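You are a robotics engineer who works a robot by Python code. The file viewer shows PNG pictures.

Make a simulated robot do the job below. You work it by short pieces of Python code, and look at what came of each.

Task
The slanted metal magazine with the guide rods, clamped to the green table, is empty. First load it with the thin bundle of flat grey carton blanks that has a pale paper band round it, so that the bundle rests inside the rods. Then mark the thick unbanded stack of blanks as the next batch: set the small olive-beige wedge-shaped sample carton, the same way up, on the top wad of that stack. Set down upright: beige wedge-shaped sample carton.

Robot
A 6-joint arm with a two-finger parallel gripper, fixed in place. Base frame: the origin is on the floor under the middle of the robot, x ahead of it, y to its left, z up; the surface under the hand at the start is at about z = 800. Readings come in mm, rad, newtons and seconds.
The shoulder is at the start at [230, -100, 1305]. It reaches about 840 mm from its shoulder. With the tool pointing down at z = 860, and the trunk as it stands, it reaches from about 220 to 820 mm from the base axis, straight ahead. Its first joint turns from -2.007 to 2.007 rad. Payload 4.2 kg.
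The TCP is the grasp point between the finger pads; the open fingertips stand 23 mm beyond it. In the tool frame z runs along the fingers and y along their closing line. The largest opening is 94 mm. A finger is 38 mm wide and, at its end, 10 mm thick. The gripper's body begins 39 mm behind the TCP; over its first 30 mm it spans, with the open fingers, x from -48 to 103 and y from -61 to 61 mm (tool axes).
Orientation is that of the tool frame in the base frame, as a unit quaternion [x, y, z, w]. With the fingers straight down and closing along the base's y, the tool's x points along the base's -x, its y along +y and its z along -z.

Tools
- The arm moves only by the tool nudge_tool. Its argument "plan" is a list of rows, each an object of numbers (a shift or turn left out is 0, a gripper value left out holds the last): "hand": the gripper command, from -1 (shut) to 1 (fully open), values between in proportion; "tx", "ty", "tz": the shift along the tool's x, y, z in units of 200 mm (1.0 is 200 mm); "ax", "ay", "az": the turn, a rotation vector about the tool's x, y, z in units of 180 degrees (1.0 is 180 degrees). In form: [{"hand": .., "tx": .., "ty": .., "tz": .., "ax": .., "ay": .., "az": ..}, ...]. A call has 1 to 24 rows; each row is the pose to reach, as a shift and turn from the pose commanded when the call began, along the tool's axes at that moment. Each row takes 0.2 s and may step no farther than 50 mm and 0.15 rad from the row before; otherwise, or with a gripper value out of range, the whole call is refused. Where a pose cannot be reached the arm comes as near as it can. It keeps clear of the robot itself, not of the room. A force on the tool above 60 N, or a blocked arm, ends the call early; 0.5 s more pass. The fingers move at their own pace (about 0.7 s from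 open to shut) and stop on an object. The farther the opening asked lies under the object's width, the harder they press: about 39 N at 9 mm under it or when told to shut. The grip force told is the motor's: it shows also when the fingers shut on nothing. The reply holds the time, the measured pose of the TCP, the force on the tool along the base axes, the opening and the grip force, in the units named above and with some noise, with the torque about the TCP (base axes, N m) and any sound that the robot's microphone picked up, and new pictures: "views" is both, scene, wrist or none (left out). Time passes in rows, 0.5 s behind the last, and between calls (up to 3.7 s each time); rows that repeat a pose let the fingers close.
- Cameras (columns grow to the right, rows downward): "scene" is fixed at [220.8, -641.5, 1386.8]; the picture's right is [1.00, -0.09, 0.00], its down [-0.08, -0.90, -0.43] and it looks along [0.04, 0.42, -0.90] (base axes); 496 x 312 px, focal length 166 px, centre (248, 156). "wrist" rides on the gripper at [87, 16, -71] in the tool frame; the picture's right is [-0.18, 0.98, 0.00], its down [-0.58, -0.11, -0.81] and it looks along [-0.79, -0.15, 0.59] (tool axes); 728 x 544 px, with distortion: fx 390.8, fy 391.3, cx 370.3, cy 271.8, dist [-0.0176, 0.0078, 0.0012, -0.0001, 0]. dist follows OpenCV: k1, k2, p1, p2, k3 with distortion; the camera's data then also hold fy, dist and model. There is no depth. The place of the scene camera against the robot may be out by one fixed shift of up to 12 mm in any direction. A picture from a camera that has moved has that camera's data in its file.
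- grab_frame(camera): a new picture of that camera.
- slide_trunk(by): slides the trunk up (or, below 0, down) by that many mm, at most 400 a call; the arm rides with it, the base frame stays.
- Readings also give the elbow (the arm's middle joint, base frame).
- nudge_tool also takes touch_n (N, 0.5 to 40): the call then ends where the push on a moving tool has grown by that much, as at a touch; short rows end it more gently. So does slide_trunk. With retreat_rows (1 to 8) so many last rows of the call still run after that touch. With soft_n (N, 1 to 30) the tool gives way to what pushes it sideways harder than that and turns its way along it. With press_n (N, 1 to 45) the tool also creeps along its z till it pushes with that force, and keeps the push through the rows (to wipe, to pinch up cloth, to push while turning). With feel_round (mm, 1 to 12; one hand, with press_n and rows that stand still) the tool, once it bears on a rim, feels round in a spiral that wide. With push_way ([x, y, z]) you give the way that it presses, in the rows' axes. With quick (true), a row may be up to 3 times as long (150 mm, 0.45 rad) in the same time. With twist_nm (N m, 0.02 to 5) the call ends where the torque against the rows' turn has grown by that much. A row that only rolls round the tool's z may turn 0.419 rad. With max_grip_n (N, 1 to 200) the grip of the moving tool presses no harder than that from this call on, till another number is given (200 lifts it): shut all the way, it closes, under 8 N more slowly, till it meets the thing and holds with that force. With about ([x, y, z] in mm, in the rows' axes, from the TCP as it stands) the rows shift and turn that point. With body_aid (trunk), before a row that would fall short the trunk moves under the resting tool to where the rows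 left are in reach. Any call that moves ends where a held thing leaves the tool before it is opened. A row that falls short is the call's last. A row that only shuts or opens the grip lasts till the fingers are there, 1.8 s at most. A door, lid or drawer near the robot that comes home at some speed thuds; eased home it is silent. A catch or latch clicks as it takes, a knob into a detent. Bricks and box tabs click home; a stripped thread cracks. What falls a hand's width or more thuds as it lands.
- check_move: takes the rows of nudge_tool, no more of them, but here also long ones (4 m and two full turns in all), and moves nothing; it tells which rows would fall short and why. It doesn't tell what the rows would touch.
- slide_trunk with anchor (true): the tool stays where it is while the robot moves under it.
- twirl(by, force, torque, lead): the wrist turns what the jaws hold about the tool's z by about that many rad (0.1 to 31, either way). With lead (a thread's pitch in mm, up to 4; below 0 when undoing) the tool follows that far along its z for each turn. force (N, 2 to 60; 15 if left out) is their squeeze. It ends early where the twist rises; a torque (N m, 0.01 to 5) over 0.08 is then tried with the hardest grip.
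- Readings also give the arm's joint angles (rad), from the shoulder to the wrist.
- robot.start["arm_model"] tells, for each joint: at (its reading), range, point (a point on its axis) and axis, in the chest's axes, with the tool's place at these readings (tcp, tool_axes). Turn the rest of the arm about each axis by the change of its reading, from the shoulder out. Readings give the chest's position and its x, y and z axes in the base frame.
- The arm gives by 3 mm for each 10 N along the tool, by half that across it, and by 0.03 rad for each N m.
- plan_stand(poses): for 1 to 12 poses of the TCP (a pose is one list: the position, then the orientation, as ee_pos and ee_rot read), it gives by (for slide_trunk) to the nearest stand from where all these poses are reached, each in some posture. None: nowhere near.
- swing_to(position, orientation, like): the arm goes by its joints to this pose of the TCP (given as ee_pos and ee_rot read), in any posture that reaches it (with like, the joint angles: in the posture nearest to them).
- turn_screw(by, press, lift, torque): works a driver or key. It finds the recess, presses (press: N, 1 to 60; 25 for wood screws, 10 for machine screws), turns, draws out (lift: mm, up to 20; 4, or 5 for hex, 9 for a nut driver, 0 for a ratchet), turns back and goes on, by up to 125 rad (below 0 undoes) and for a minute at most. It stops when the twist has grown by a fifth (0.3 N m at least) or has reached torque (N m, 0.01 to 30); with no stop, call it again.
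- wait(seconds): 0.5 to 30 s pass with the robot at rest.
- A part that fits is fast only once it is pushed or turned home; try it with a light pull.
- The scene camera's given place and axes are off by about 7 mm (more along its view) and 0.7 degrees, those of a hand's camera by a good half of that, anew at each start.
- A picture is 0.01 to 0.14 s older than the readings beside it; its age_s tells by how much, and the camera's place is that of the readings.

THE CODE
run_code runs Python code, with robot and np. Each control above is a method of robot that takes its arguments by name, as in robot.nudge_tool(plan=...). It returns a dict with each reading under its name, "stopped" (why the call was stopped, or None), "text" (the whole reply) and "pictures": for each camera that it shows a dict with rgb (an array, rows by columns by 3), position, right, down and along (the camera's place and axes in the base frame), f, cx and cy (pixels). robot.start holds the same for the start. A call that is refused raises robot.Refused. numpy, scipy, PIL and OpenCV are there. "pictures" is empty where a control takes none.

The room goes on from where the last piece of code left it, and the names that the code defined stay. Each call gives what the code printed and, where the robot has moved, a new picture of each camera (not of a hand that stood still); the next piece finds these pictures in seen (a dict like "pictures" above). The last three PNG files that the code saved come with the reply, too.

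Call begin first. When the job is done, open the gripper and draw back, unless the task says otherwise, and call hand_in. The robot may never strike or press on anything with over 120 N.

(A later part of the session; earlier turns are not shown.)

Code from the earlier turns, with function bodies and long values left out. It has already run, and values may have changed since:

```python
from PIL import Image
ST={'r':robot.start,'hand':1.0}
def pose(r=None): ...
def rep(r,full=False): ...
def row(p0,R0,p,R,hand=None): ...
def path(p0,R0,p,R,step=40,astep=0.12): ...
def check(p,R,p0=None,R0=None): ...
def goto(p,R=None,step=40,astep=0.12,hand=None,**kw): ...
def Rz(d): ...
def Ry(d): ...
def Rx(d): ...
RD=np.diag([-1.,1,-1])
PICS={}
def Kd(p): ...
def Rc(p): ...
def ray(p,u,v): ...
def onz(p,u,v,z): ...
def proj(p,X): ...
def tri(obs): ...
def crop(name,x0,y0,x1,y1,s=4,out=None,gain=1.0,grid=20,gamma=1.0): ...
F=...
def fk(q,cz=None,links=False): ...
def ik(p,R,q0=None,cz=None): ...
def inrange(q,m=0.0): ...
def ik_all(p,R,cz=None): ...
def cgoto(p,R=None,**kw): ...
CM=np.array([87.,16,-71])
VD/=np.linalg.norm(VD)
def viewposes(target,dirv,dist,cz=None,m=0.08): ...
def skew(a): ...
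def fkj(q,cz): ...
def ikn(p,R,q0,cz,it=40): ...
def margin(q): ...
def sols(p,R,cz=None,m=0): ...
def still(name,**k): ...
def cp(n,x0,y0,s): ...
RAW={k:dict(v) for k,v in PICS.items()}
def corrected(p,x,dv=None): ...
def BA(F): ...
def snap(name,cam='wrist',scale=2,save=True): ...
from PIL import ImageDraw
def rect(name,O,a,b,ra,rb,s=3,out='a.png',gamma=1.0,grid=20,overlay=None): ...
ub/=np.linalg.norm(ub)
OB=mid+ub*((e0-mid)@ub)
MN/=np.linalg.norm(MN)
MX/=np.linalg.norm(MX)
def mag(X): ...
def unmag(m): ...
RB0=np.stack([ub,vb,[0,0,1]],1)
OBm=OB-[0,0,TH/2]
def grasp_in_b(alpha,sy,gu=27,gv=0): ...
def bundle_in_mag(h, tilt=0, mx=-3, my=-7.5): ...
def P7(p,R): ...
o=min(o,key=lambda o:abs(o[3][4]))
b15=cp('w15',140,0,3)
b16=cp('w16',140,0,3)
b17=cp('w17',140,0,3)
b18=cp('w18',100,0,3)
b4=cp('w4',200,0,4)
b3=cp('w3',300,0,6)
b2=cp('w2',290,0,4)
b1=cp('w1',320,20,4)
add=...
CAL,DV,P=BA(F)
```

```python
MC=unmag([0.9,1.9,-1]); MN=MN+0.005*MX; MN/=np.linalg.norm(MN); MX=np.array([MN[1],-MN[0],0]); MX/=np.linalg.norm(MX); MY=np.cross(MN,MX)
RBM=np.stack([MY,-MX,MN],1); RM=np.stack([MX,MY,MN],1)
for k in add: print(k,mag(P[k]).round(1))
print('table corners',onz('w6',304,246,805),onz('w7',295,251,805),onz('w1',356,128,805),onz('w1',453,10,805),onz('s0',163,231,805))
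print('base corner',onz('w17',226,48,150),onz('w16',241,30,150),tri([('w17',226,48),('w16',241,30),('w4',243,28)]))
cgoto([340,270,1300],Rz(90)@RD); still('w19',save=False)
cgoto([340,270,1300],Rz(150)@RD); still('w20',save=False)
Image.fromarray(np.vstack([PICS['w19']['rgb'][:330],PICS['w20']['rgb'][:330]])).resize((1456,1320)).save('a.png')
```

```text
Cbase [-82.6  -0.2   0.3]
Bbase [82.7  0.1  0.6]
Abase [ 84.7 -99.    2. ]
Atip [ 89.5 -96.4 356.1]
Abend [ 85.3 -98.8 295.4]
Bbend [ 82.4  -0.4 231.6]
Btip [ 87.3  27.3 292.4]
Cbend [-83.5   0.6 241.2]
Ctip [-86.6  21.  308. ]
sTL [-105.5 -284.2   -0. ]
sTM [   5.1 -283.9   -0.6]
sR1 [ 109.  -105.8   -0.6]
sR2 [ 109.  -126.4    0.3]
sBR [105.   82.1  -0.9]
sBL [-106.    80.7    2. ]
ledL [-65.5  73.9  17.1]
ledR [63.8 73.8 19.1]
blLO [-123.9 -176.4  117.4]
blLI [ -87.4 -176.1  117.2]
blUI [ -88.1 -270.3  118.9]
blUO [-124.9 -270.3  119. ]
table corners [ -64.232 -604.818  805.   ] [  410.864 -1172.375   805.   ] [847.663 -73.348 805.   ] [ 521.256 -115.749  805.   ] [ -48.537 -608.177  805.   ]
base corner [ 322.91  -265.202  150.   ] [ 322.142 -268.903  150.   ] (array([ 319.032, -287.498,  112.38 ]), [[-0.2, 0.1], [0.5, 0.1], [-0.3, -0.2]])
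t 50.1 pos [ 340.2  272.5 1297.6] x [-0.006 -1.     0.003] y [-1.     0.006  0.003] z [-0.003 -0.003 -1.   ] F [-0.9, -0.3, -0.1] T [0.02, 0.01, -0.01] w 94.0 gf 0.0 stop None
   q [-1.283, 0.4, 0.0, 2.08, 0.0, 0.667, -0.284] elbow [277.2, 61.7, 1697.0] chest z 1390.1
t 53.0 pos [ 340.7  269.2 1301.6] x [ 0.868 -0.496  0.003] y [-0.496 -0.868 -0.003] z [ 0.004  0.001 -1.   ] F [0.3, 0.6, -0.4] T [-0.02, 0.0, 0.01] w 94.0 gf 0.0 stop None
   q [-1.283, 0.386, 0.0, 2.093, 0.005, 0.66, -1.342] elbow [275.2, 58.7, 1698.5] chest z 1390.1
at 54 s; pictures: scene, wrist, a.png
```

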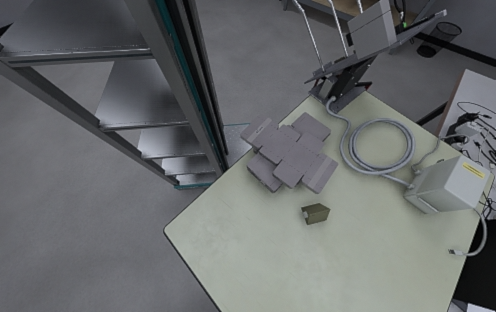

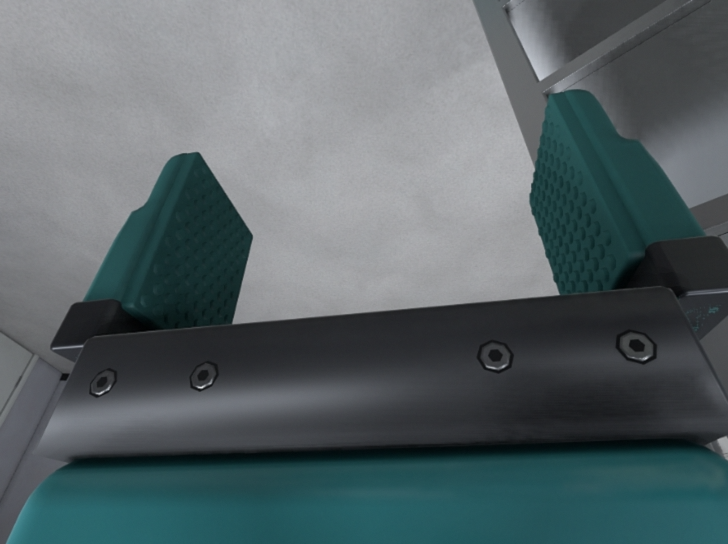

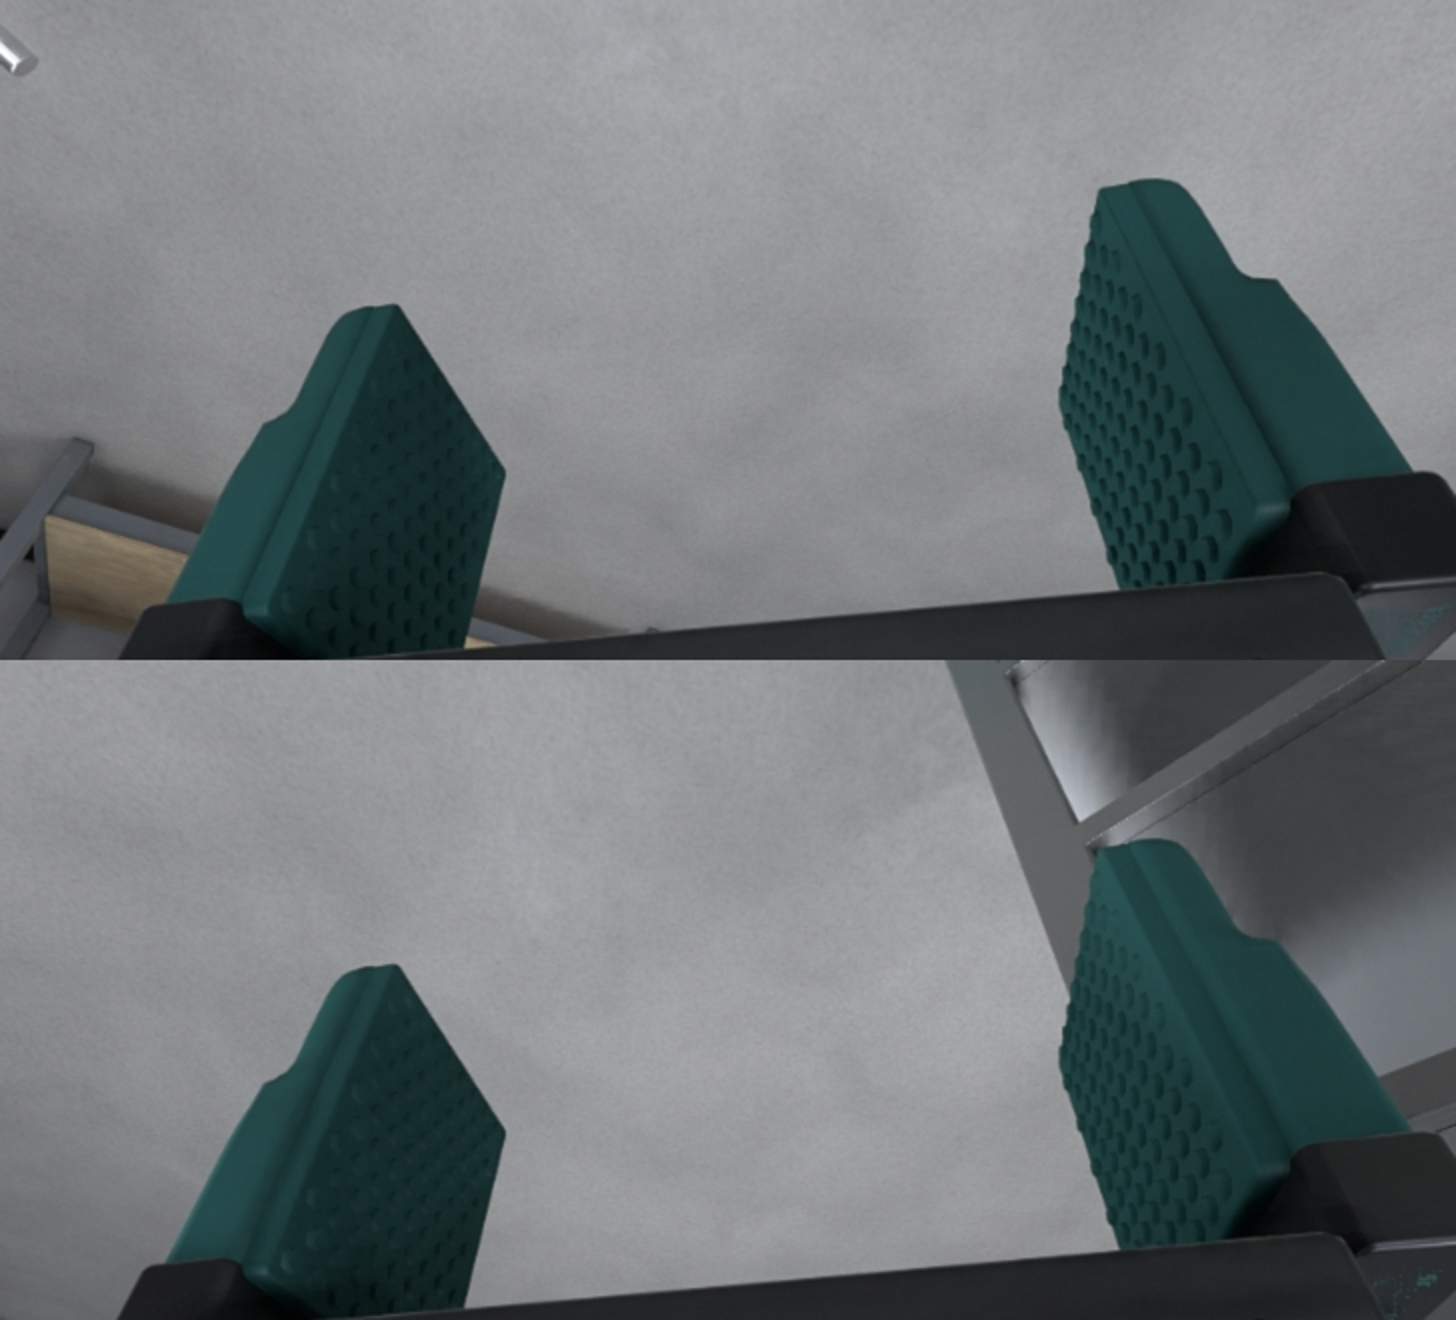

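```python
us=np.array([-0.7735,-0.6337,0]); es=np.array([0.6337,-0.7735,0]); OS=np.array([525,-267,870.]); RS=np.stack([us,es,[0,0,1]],1)
def dbox(X,O,R,lo,hi):
    l=(X-O)@R; return np.linalg.norm(np.maximum(np.maximum(np.array(lo)-l,l-np.array(hi)),0),axis=1)
def dseg(X,a,b):
    t=np.clip((X-a)@(b-a)/((b-a)@(b-a)),0,1); return np.linalg.norm(X-a-t[:,None]*(b-a),axis=1)
I3=np.eye(3);Z3=np.zeros(3)
tu=np.array([585.,489,0]);tu/=np.linalg.norm(tu); RT=np.stack([tu,[tu[1],-tu[0],0],[0,0,1]],1); OT=np.array([-64,-605,805.])
def obst(X,cz):
    d={}
    d['table']=dbox(X,OT,RT,[0,0,-40],[1050,760,0])
    d['stack']=np.min([dbox(X,OS,RS,[-12,-78,-65],[340,75,0]),dbox(X,OS,RS,[90,-85,-65],[176,85,0]),dbox(X,OS,RS,[175,-108,-65],[262,108,0])],0)
    d['plate']=dbox(X,MC,RM,[-126,-296,-10],[128,92,0])
    d['post']=dbox(X,MC,RM,[-100,-220,-200],[100,100,-10])
    d['block']=dbox(X,MC,RM,[-126,-271,0],[-87,-160,120])
    d['right']=np.minimum(dbox(X,MC,RM,[70,-296,0],[128,-105,35]),dbox(X,MC,RM,[85,-215,0],[120,-180,100]))
    for k in 'ABC': d['rod'+k]=np.minimum(dseg(X,P[k+'base'],P[k+'bend'])-5,dseg(X,P[k+'bend'],P[k+'tip'])-6)
    d['column']=dbox(X,Z3,I3,[-400,-290,0],[150,290,2000])
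    d['housing']=dbox(X,Z3,I3,[140,-185,cz-175],[315,-15,cz+60])
    d['carton']=dbox(X,Z3,I3,[400,-640,805],[482,-568,867])
    return d
OUT=[(-1,66),(89.5,66),(89.5,45),(94.5,45),(94.5,80),(173.5,80),(173.5,45),(178.5,45),(178.5,105),(259,105),(259,45),(264.5,45),(264.5,66),(332,66),(332,-66),(264.5,-66),(264.5,-45),(259,-45),(259,-105),(178.5,-105),(178.5,-45),(173.5,-45),(173.5,-70),(94.5,-70),(94.5,-45),(89.5,-45),(89.5,-62),(-1,-62),(-1,66)]
BP=[]
for a,b in zip(OUT[:-1],OUT[1:]):
    a=np.array(a,float);b=np.array(b,float); n=int(np.linalg.norm(b-a)/3)+1
    for i in range(n):
        for w in (-9.5,0,9.5): BP.append([*(a+(b-a)*i/n),w])
BP=np.array(BP+[[u,v,w] for u in range(10,330,20) for v in range(-60,61,20) for w in (-9.5,9.5)])
def grid(lo,hi,st=10): return np.array(np.meshgrid(*[np.linspace(l,h,max(2,int((h-l)/st)+1)) for l,h in zip(lo,hi)])).reshape(3,-1).T
def handpts(w):
    return np.vstack([grid([-19,w/2,-39],[19,w/2+17,23]),grid([-19,-w/2-17,-39],[19,-w/2,23]),grid([-48,-61,-110],[48,61,-39],15),grid([48,-5,-110],[103,35,-50],15)])
def clear(q,cz,w=94,held=None):
    p,R,J,L=fkj(q,cz); parts={}
    parts['upper']=(np.linspace(L[1]+(L[2]-L[1])*0.45,L[2],8),70); parts['fore']=(np.linspace(L[2],L[3],10),62); parts['wrist']=(np.array([L[4],L[5]]),np.array([90,50]))
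    parts['hand']=(p+handpts(w)@R.T,0)
    if held is not None:
        g,G=held; parts['bundle']=(p+((BP-g)@G)@R.T,0)
    out={}
    for n,(X,r) in parts.items():
        for k,d in obst(X,cz).items():
            if n in('upper','fore','wrist') and k in('housing','column'): continue
            out[n+'-'+k]=(d-r).min()
    if held is not None:
        X=parts['bundle'][0]; out['bundle-upper']=dseg(X,L[1],L[2]).min()-70; out['bundle-fore']=dseg(X,L[2],L[3]).min()-62
    return out
def track(wps,w=94,held=None,cz=None,q0=None,start=None,thr=50):
    if cz is None: cz=ST['r']['chest position'][2]
    q=np.array(q0 if q0 is not None else ST['r']['joint angles'],float); p0,R0=start or pose()
    for i,(p,R) in enumerate(wps):
        p=np.array(p,float); mn={}; mm=9; me=0; dq=0
        for a,b in path(p0,R0,p,R,20,0.08):
            q2,e=ikn(a,b,q,cz); dq=max(dq,np.abs(q2-q).max()); q=q2; me=max(me,e); mm=min(mm,margin(q))
            for k,v in clear(q,cz,w,held).items(): mn[k]=min(mn.get(k,1e9),v)
        print(i,p.round(),'q',q.round(2),'marg %.2f err %.3f dq %.2f'%(mm,me,dq),{k:round(float(v)) for k,v in mn.items() if v<thr})
        p0,R0=p,R
    return q
def chk(wps):
    p0,R0=pose(); return robot.check_move(plan=[row(p0,R0,np.array(p,float),R) for p,R in wps])['text']
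def Rh(az,pitch=0):
    # tool z at azimuth az, 'pitch' degrees below level, tool y up/forward
    z=np.array([np.cos(np.radians(az)),np.sin(np.radians(az)),0]); y=np.array([0,0,1.]); return np.stack([np.cross(y,z),y,z],1)@Rx(pitch)
g1,G1=grasp_in_b(-35,1,22,38); pG1=OBm+RB0@g1; RG1=RB0@G1
print(pG1,RG1[:,2],Rh(-80)[:,2],Rh(-80,90)[:,2])
W=[([290,290,1250],Rh(-80,90)),([280,290,900],Rh(-80,90)),([275,120,850],Rh(-80,50)),([285,-80,920],Rh(-80,10)),(pG1-100*RG1[:,2]+[10,0,60],RG1)]
W2=[(pG1-80*RG1[:,2],RG1),(pG1,RG1)]
track(W+W2); print(chk(W+W2))
```

```text
[ 298.935 -261.443  879.7  ] [ 0.173 -0.985  0.   ] [ 0.174 -0.985  0.   ] [ 0. -0. -1.]
0 [ 290.  290. 1250.] q [-1.42  0.52  0.    2.08 -0.    0.54 -1.9 ] marg 0.47 err 0.000 dq 0.06 {}
1 [280. 290. 900.] q [-1.44  1.48  0.    1.64 -0.    0.02 -1.87] marg 0.47 err 0.000 dq 0.06 {}
2 [275. 120. 850.] q [-1.53  1.74  0.    1.54  0.16  0.55 -1.82] marg 0.42 err 0.000 dq 0.06 {}
3 [285. -80. 920.] q [-1.55  1.92  0.    1.74  0.29  0.85 -1.82] marg 0.40 err 0.000 dq 0.03 {}
4 [ 292. -163.  940.] q [-1.52  2.06  0.    1.81  0.34  0.81 -1.82] marg 0.41 err 0.000 dq 0.03 {}
5 [ 285. -183.  880.] q [-1.55  2.24  0.    1.56  0.31  0.89 -1.81] marg 0.40 err 0.000 dq 0.07 {}
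6 [ 299. -261.  880.] q [-1.38  2.38  0.    1.58  0.48  0.69 -1.89] marg 0.33 err 0.000 dq 0.07 {'hand-table': 11, 'hand-stack': 14}
would fall short: row 1, 2, 3, 4, 5, 6, 7 (row 1: the arm would meet the robot's body; short by 30.0 mm and 0.279 rad; another posture of the arm reaches the last pose; with body_aid the robot looks for a place from which the rows are in reach)
at 54 s; pictures: scene, wrist
```

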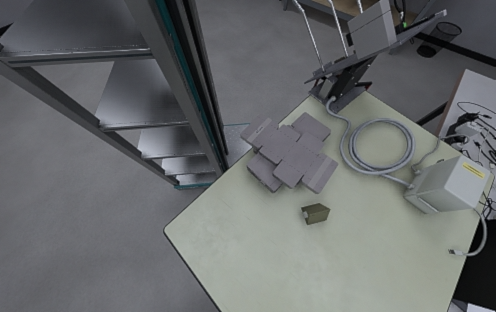

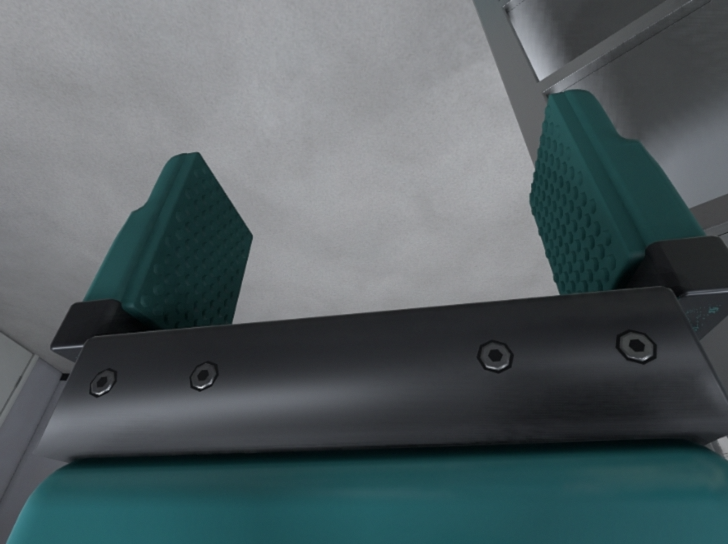

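```python
def short(t): return t[:150]
for x in (300,320,340):
    print(x,short(chk([([x,290,1280],Rh(-80,90))])))
for x in (320,340):
    print('down',x,short(chk([([340,290,1280],Rh(-80,90))]+[([x,330,z],Rh(-80,90)) for z in (1200,1100,1000,900,800)])))
for p,R in W+W2:
    print(np.round(p),robot.plan_stand(poses=[P7(p,R)])['text'])
```

```text
300 would fall short: row 1 (row 1: the arm would meet the robot's body; short by 5.0 mm and 0.07 rad; the last pose is in reach with the trunk moved by -
320 every row is in reach
340 every row is in reach
down 320 would fall short: row 2, 3, 4, 5, 6 (row 2: the arm would meet the robot's body; short by 70.0 mm and 0.0 rad; another posture of the arm reaches the 
down 340 would fall short: row 2, 3, 4, 5, 6 (row 2: the arm would meet the robot's body; short by 63.0 mm and 0.0 rad; another posture of the arm reaches the 
[ 290  290 1250] by: -300.0
[280 290 900] by: 0.0
[275 120 850] by: 0.0
[285 -80 920] by: 0.0
[ 292. -163.  940.] by: 0.0
[ 285. -183.  880.] by: 0.0
[ 299. -261.  880.] by: 0.0
at 54 s; pictures: scene, wrist
```

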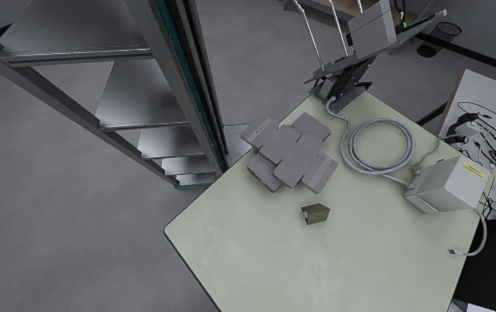

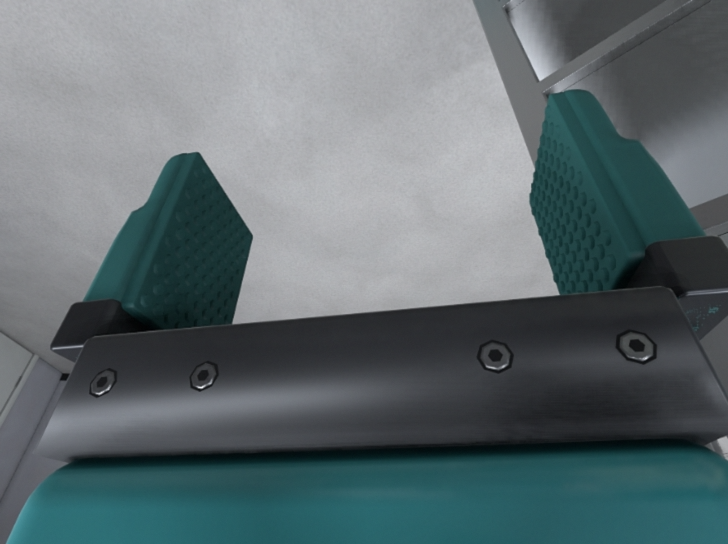

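```python
for x,y in ((360,330),(380,330),(380,380),(400,380),(420,400)):
    w=[([x,y,1290],Rh(-80,90))]+[([x,y,z],Rh(-80,90)) for z in (1200,1100,1000,900)]+[([330,280,850],Rh(-80,85))]+W[2:]+W2
    print(x,y,short(chk(w)))
```

```text
360 330 every row is in reach
380 330 every row is in reach
380 380 every row is in reach
400 380 every row is in reach
420 400 every row is in reach
at 54 s; pictures: scene, wrist
```

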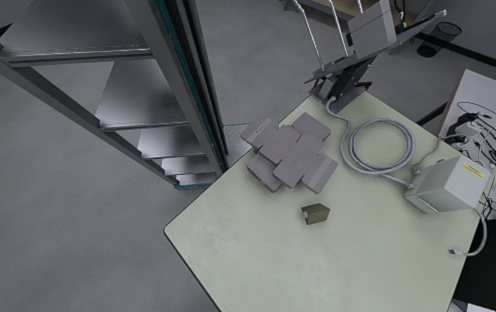

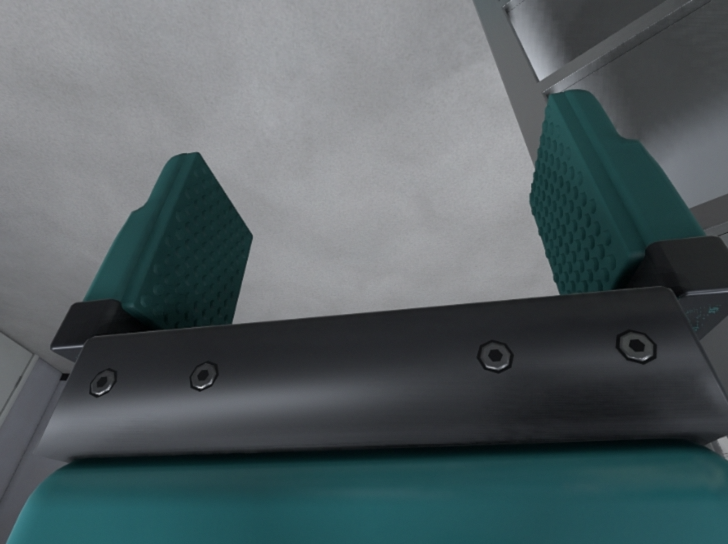

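```python
WD=[([380,380,1290],Rh(-80,90)),([380,380,950],Rh(-80,90)),([310,280,850],Rh(-80,85))]+W[2:]
track(WD,thr=90); t=chk(WD); print(t)
def run(wps,**kw):
    t=chk(wps)
    if 'every row' not in t: print('NOT MOVED',t); return None
    for p,R in wps:
        r=goto(p,R,**kw)
        if r['stopped'] or 'out of reach' in r['text']: print('HALT'); return r
    return r
run(WD[:4],step=30,astep=0.1)
```

```text
0 [ 380.  380. 1290.] q [-1.27  0.67  0.    1.62 -0.    0.86 -2.05] marg 0.52 err 0.001 dq 0.08 {}
1 [380. 380. 950.] q [-1.27  1.44  0.    1.31 -0.    0.39 -2.05] marg 0.69 err 0.000 dq 0.06 {}
2 [310. 280. 850.] q [-1.38  1.63  0.    1.45  0.03  0.15 -1.94] marg 0.57 err 0.000 dq 0.04 {}
3 [275. 120. 850.] q [-1.53  1.74  0.    1.54  0.16  0.55 -1.82] marg 0.42 err 0.000 dq 0.05 {'hand-column': 57}
4 [285. -80. 920.] q [-1.55  1.92  0.    1.74  0.29  0.85 -1.82] marg 0.40 err 0.000 dq 0.03 {'hand-column': 58}
5 [ 292. -163.  940.] q [-1.52  2.06  0.    1.81  0.34  0.81 -1.82] marg 0.41 err 0.000 dq 0.03 {'hand-column': 69}
every row is in reach
t 55.4 pos [ 378.8  380.2 1288.4] x [ 0.985  0.175 -0.   ] y [ 0.175 -0.985  0.002] z [ 0.    -0.002 -1.   ] F [-0.2, 0.0, 1.0] T [0.01, -0.03, -0.03] w 94.0 gf 0.0 stop None
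   q [-1.271, 0.668, 0.0, 1.618, 0.002, 0.857, -2.047] elbow [303.3, 135.4, 1643.5] chest z 1390.1
t 58.1 pos [379.9 380.8 952.1] x [0.985 0.173 0.   ] y [ 0.173 -0.985 -0.004] z [-0.     0.004 -1.   ] F [0.3, -0.3, 0.2] T [0.01, 0.01, 0.0] w 94.0 gf 0.0 stop None
   q [-1.267, 1.433, 0.0, 1.318, -0.002, 0.387, -2.047] elbow [334.5, 234.7, 1403.4] chest z 1390.1
t 59.7 pos [309.7 279.4 849.6] x [ 0.986  0.17  -0.002] y [ 0.169 -0.982  0.088] z [ 0.013 -0.087 -0.996] F [0.5, 1.1, 0.4] T [-0.01, 0.03, -0.01] w 94.0 gf 0.1 stop None
   q [-1.382, 1.63, 0.0, 1.449, 0.03, 0.147, -1.936] elbow [297.9, 242.2, 1333.5] chest z 1390.1
t 61.6 pos [274.6 120.2 852.1] x [0.984 0.178 0.005] y [ 0.133 -0.754  0.644] z [ 0.118 -0.633 -0.765] F [-0.7, 0.4, -0.4] T [-0.02, 0.0, 0.0] w 94.0 gf 0.0 stop None
   q [-1.538, 1.731, 0.0, 1.548, 0.166, 0.543, -1.817] elbow [239.9, 239.2, 1298.2] chest z 1390.1
at 62 s; pictures: scene, wrist
```

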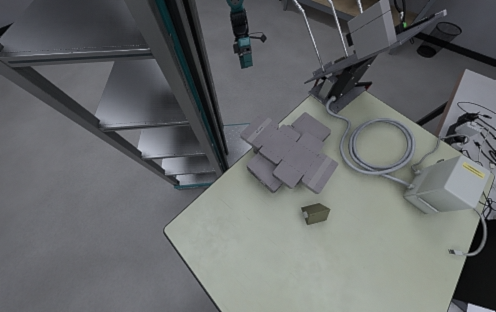

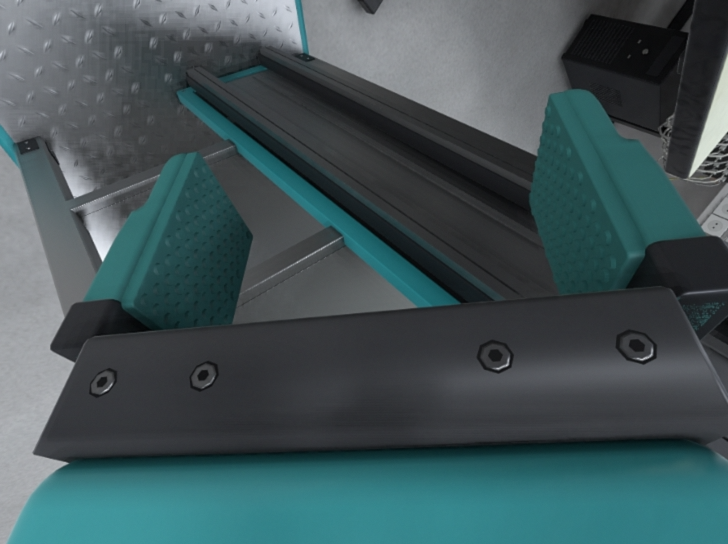

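```python
run([W[3],(pG1-100*RG1[:,2]+[5,0,20],RG1)],step=25,astep=0.08)
cgoto(pG1-90*RG1[:,2],RG1,step=10)
still('g1',save=False)
def overlay(name,O,R,out='a.png',s=2,box=None,extra=None):
    p=PICS[name]; im=Image.fromarray(p['rgb']).resize((p['rgb'].shape[1]*s,p['rgb'].shape[0]*s),Image.BICUBIC); d=ImageDraw.Draw(im)
    for w,col in ((9.5,'red'),(-9.5,'blue')):
        X=np.array([O+R@np.array([u,v,w]) for u,v in OUT]); uv=(proj(p,X)+0.5)*s
        d.line([tuple(x) for x in uv],fill=col)
    if box: im=im.crop([b*s for b in box])
    im.save(out)
overlay('g1',OBm,RB0,s=3,box=(150,0,650,330))
```

```text
t 63.9 pos [286.5 -78.8 917.2] x [ 0.985  0.174 -0.006] y [ 0.036 -0.174  0.984] z [ 0.171 -0.969 -0.177] F [0.0, 0.3, -0.8] T [0.02, -0.01, 0.01] w 94.0 gf 0.0 stop None
   q [-1.546, 1.929, 0.0, 1.735, 0.295, 0.846, -1.836] elbow [241.1, 215.0, 1233.4] chest z 1390.1
t 65.0 pos [ 285.9 -162.6  901.1] x [0.985 0.173 0.004] y [-0.004  0.001  1.   ] z [ 0.173 -0.985  0.002] F [0.6, 0.4, -0.1] T [0.0, 0.0, -0.01] w 94.0 gf 0.0 stop None
   q [-1.546, 2.162, 0.0, 1.637, 0.316, 0.89, -1.817] elbow [233.8, 170.0, 1164.7] chest z 1390.1
t 66.0 pos [ 283.4 -173.8  879.7] x [0.985 0.173 0.004] y [-0.004  0.001  1.   ] z [ 0.173 -0.985  0.002] F [0.3, -0.1, -1.0] T [0.0, 0.02, -0.03] w 94.0 gf 0.0 stop None
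   q [-1.562, 2.229, 0.0, 1.552, 0.302, 0.913, -1.808] elbow [233.3, 155.9, 1146.9] chest z 1390.1
at 67 s; pictures: scene, wrist, a.png
```

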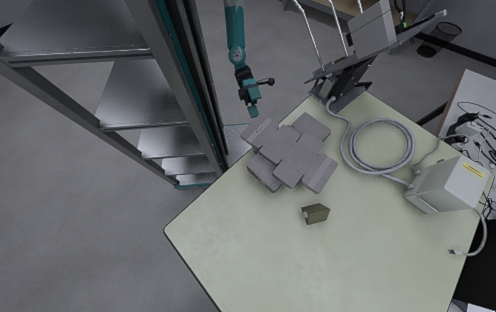

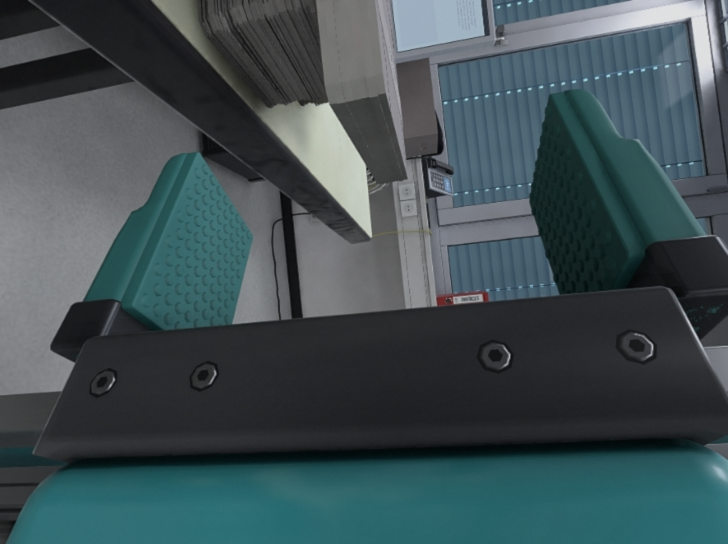

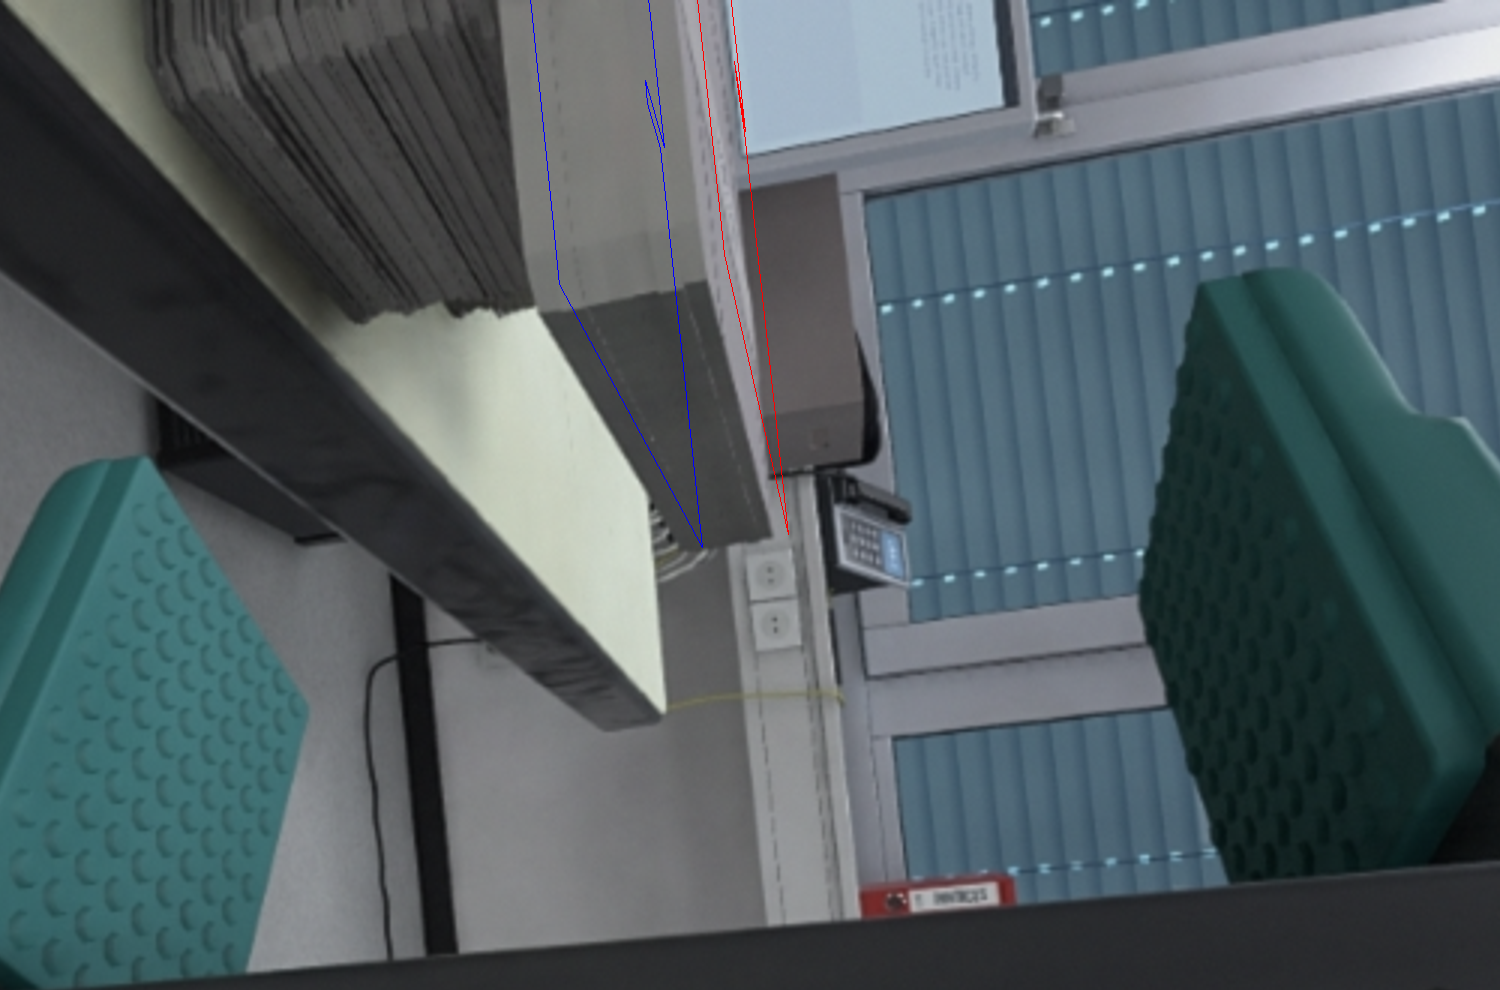

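```python
cands=[]
for pitch in (15,30,45):
  for roll in (0,25,45):
    for az in (-60,-70,-80):
      R=Rh(az,pitch)@Rz(roll); p=np.array([330,-150,1000.])
      camp=p+R@CM; tg=OB+170*ub; d=R.T@(tg-camp); d/=np.linalg.norm(d)
      q,e=ikn(p,R,ST['r']['joint angles'],1390)
      cands.append((np.degrees(np.arccos(d@VD)),pitch,roll,az,e,q.round(2),R[2,0]))
for c_ in sorted(cands,key=lambda x:x[0])[:10]: print(c_)
```

```text
(np.float64(2.1028647355339865), 15, 25, -60, np.float64(0.00020894361458335102), array([-1.71,  1.87,  0.  ,  2.22,  0.39,  0.31, -1.36]), np.float64(0.40821789367673483))
(np.float64(5.409936667685914), 15, 45, -60, np.float64(0.0005630047438481667), array([-1.71,  1.87,  0.  ,  2.22,  0.39,  0.31, -1.01]), np.float64(0.6830127018922193))
(np.float64(5.837171560040161), 30, 0, -60, np.float64(0.0009756581613040116), array([-1.64,  1.82,  0.  ,  2.38,  0.39, -0.06, -1.79]), np.float64(0.0))
(np.float64(7.222131292373718), 15, 0, -60, np.float64(4.188624090853498e-05), array([-1.71,  1.87,  0.  ,  2.22,  0.39,  0.31, -1.8 ]), np.float64(0.0))
(np.float64(7.597817684588311), 15, 45, -70, np.float64(0.00017398925461036403), array([-1.49,  1.83,  0.  ,  2.2 ,  0.44,  0.35, -1.07]), np.float64(0.6830127018922193))
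(np.float64(8.644588800990839), 15, 25, -70, np.float64(4.786603267851724e-05), array([-1.49,  1.83,  0.  ,  2.2 ,  0.44,  0.36, -1.42]), np.float64(0.40821789367673483))
(np.float64(11.288748492752088), 30, 25, -60, np.float64(1.6379161694940069e-06), array([-1.64,  1.82,  0.  ,  2.38,  0.39, -0.06, -1.35]), np.float64(0.36599815077066683))
(np.float64(11.746068749542033), 30, 0, -70, np.float64(0.0003636667794933407), array([-1.41,  1.77,  0.  ,  2.36,  0.44, -0.01, -1.84]), np.float64(0.0))
(np.float64(11.971333321260222), 15, 0, -70, np.float64(8.210698220151443e-06), array([-1.49,  1.83,  0.  ,  2.2 ,  0.44,  0.36, -1.85]), np.float64(0.0))
(np.float64(13.018462248217032), 15, 45, -80, np.float64(6.343395124191912e-05), array([-1.29,  1.8 ,  0.  ,  2.18,  0.48,  0.4 , -1.11]), np.float64(0.6830127018922193))
at 67 s; pictures: none, as the robot has not moved
```

```python
w=[([300,-130,940],Rh(-76,5)),([330,-150,1000],Rh(-66,15))]
track(w); run(w,step=20,astep=0.08); still('w21',save=False); crop('w21',200,0,620,310,s=4,out='a.png')
w=[([345,-190,1010],Rh(-66,12)@Rz(70))]
track(w); run(w,step=20,astep=0.1); still('w22',save=False); crop('w22',160,0,580,310,s=4,out='b.png')
crop('g1',200,0,460,260,s=4,out='c.png',gamma=0.8);
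```

```text
0 [ 300. -130.  940.] q [-1.56  1.98  0.    1.84  0.35  0.77 -1.85] marg 0.39 err 0.000 dq 0.08 {}
1 [ 330. -150. 1000.] q [-1.58  1.85  0.    2.21  0.42  0.34 -1.83] marg 0.35 err 0.000 dq 0.11 {}
t 67.8 pos [ 300.7 -128.8  939.1] x [ 0.971  0.241 -0.005] y [ 0.026 -0.085  0.996] z [ 0.239 -0.967 -0.089] F [-0.2, -0.4, 0.9] T [0.0, -0.01, -0.01] w 94.0 gf 0.1 stop None
   q [-1.559, 1.984, 0.0, 1.836, 0.358, 0.768, -1.852] elbow [236.4, 203.0, 1216.7] chest z 1390.1
t 69.2 pos [ 330.3 -151.   999.6] x [0.912 0.411 0.002] y [ 0.104 -0.234  0.967] z [ 0.398 -0.881 -0.256] F [-0.4, 0.3, -0.2] T [-0.02, 0.0, 0.03] w 94.0 gf 0.1 stop None
   q [-1.58, 1.854, 0.0, 2.217, 0.422, 0.328, -1.826] elbow [228.0, 229.1, 1254.2] chest z 1390.1
0 [ 345. -190. 1010.] q [-1.47  1.94  0.    2.24  0.52  0.26 -0.61] marg 0.32 err 0.000 dq 0.08 {}
t 72.8 pos [ 344.8 -191.2 1009.1] x [ 0.398 -0.04   0.916] y [-0.829 -0.444  0.341] z [ 0.394 -0.895 -0.21 ] F [0.5, 0.5, -0.3] T [-0.03, -0.02, 0.01] w 94.0 gf 0.0 stop None
   q [-1.466, 1.939, 0.0, 2.246, 0.524, 0.25, -0.616] elbow [264.9, 213.2, 1231.2] chest z 1390.1
at 73 s; pictures: scene, wrist, a.png, b.png, c.png
```

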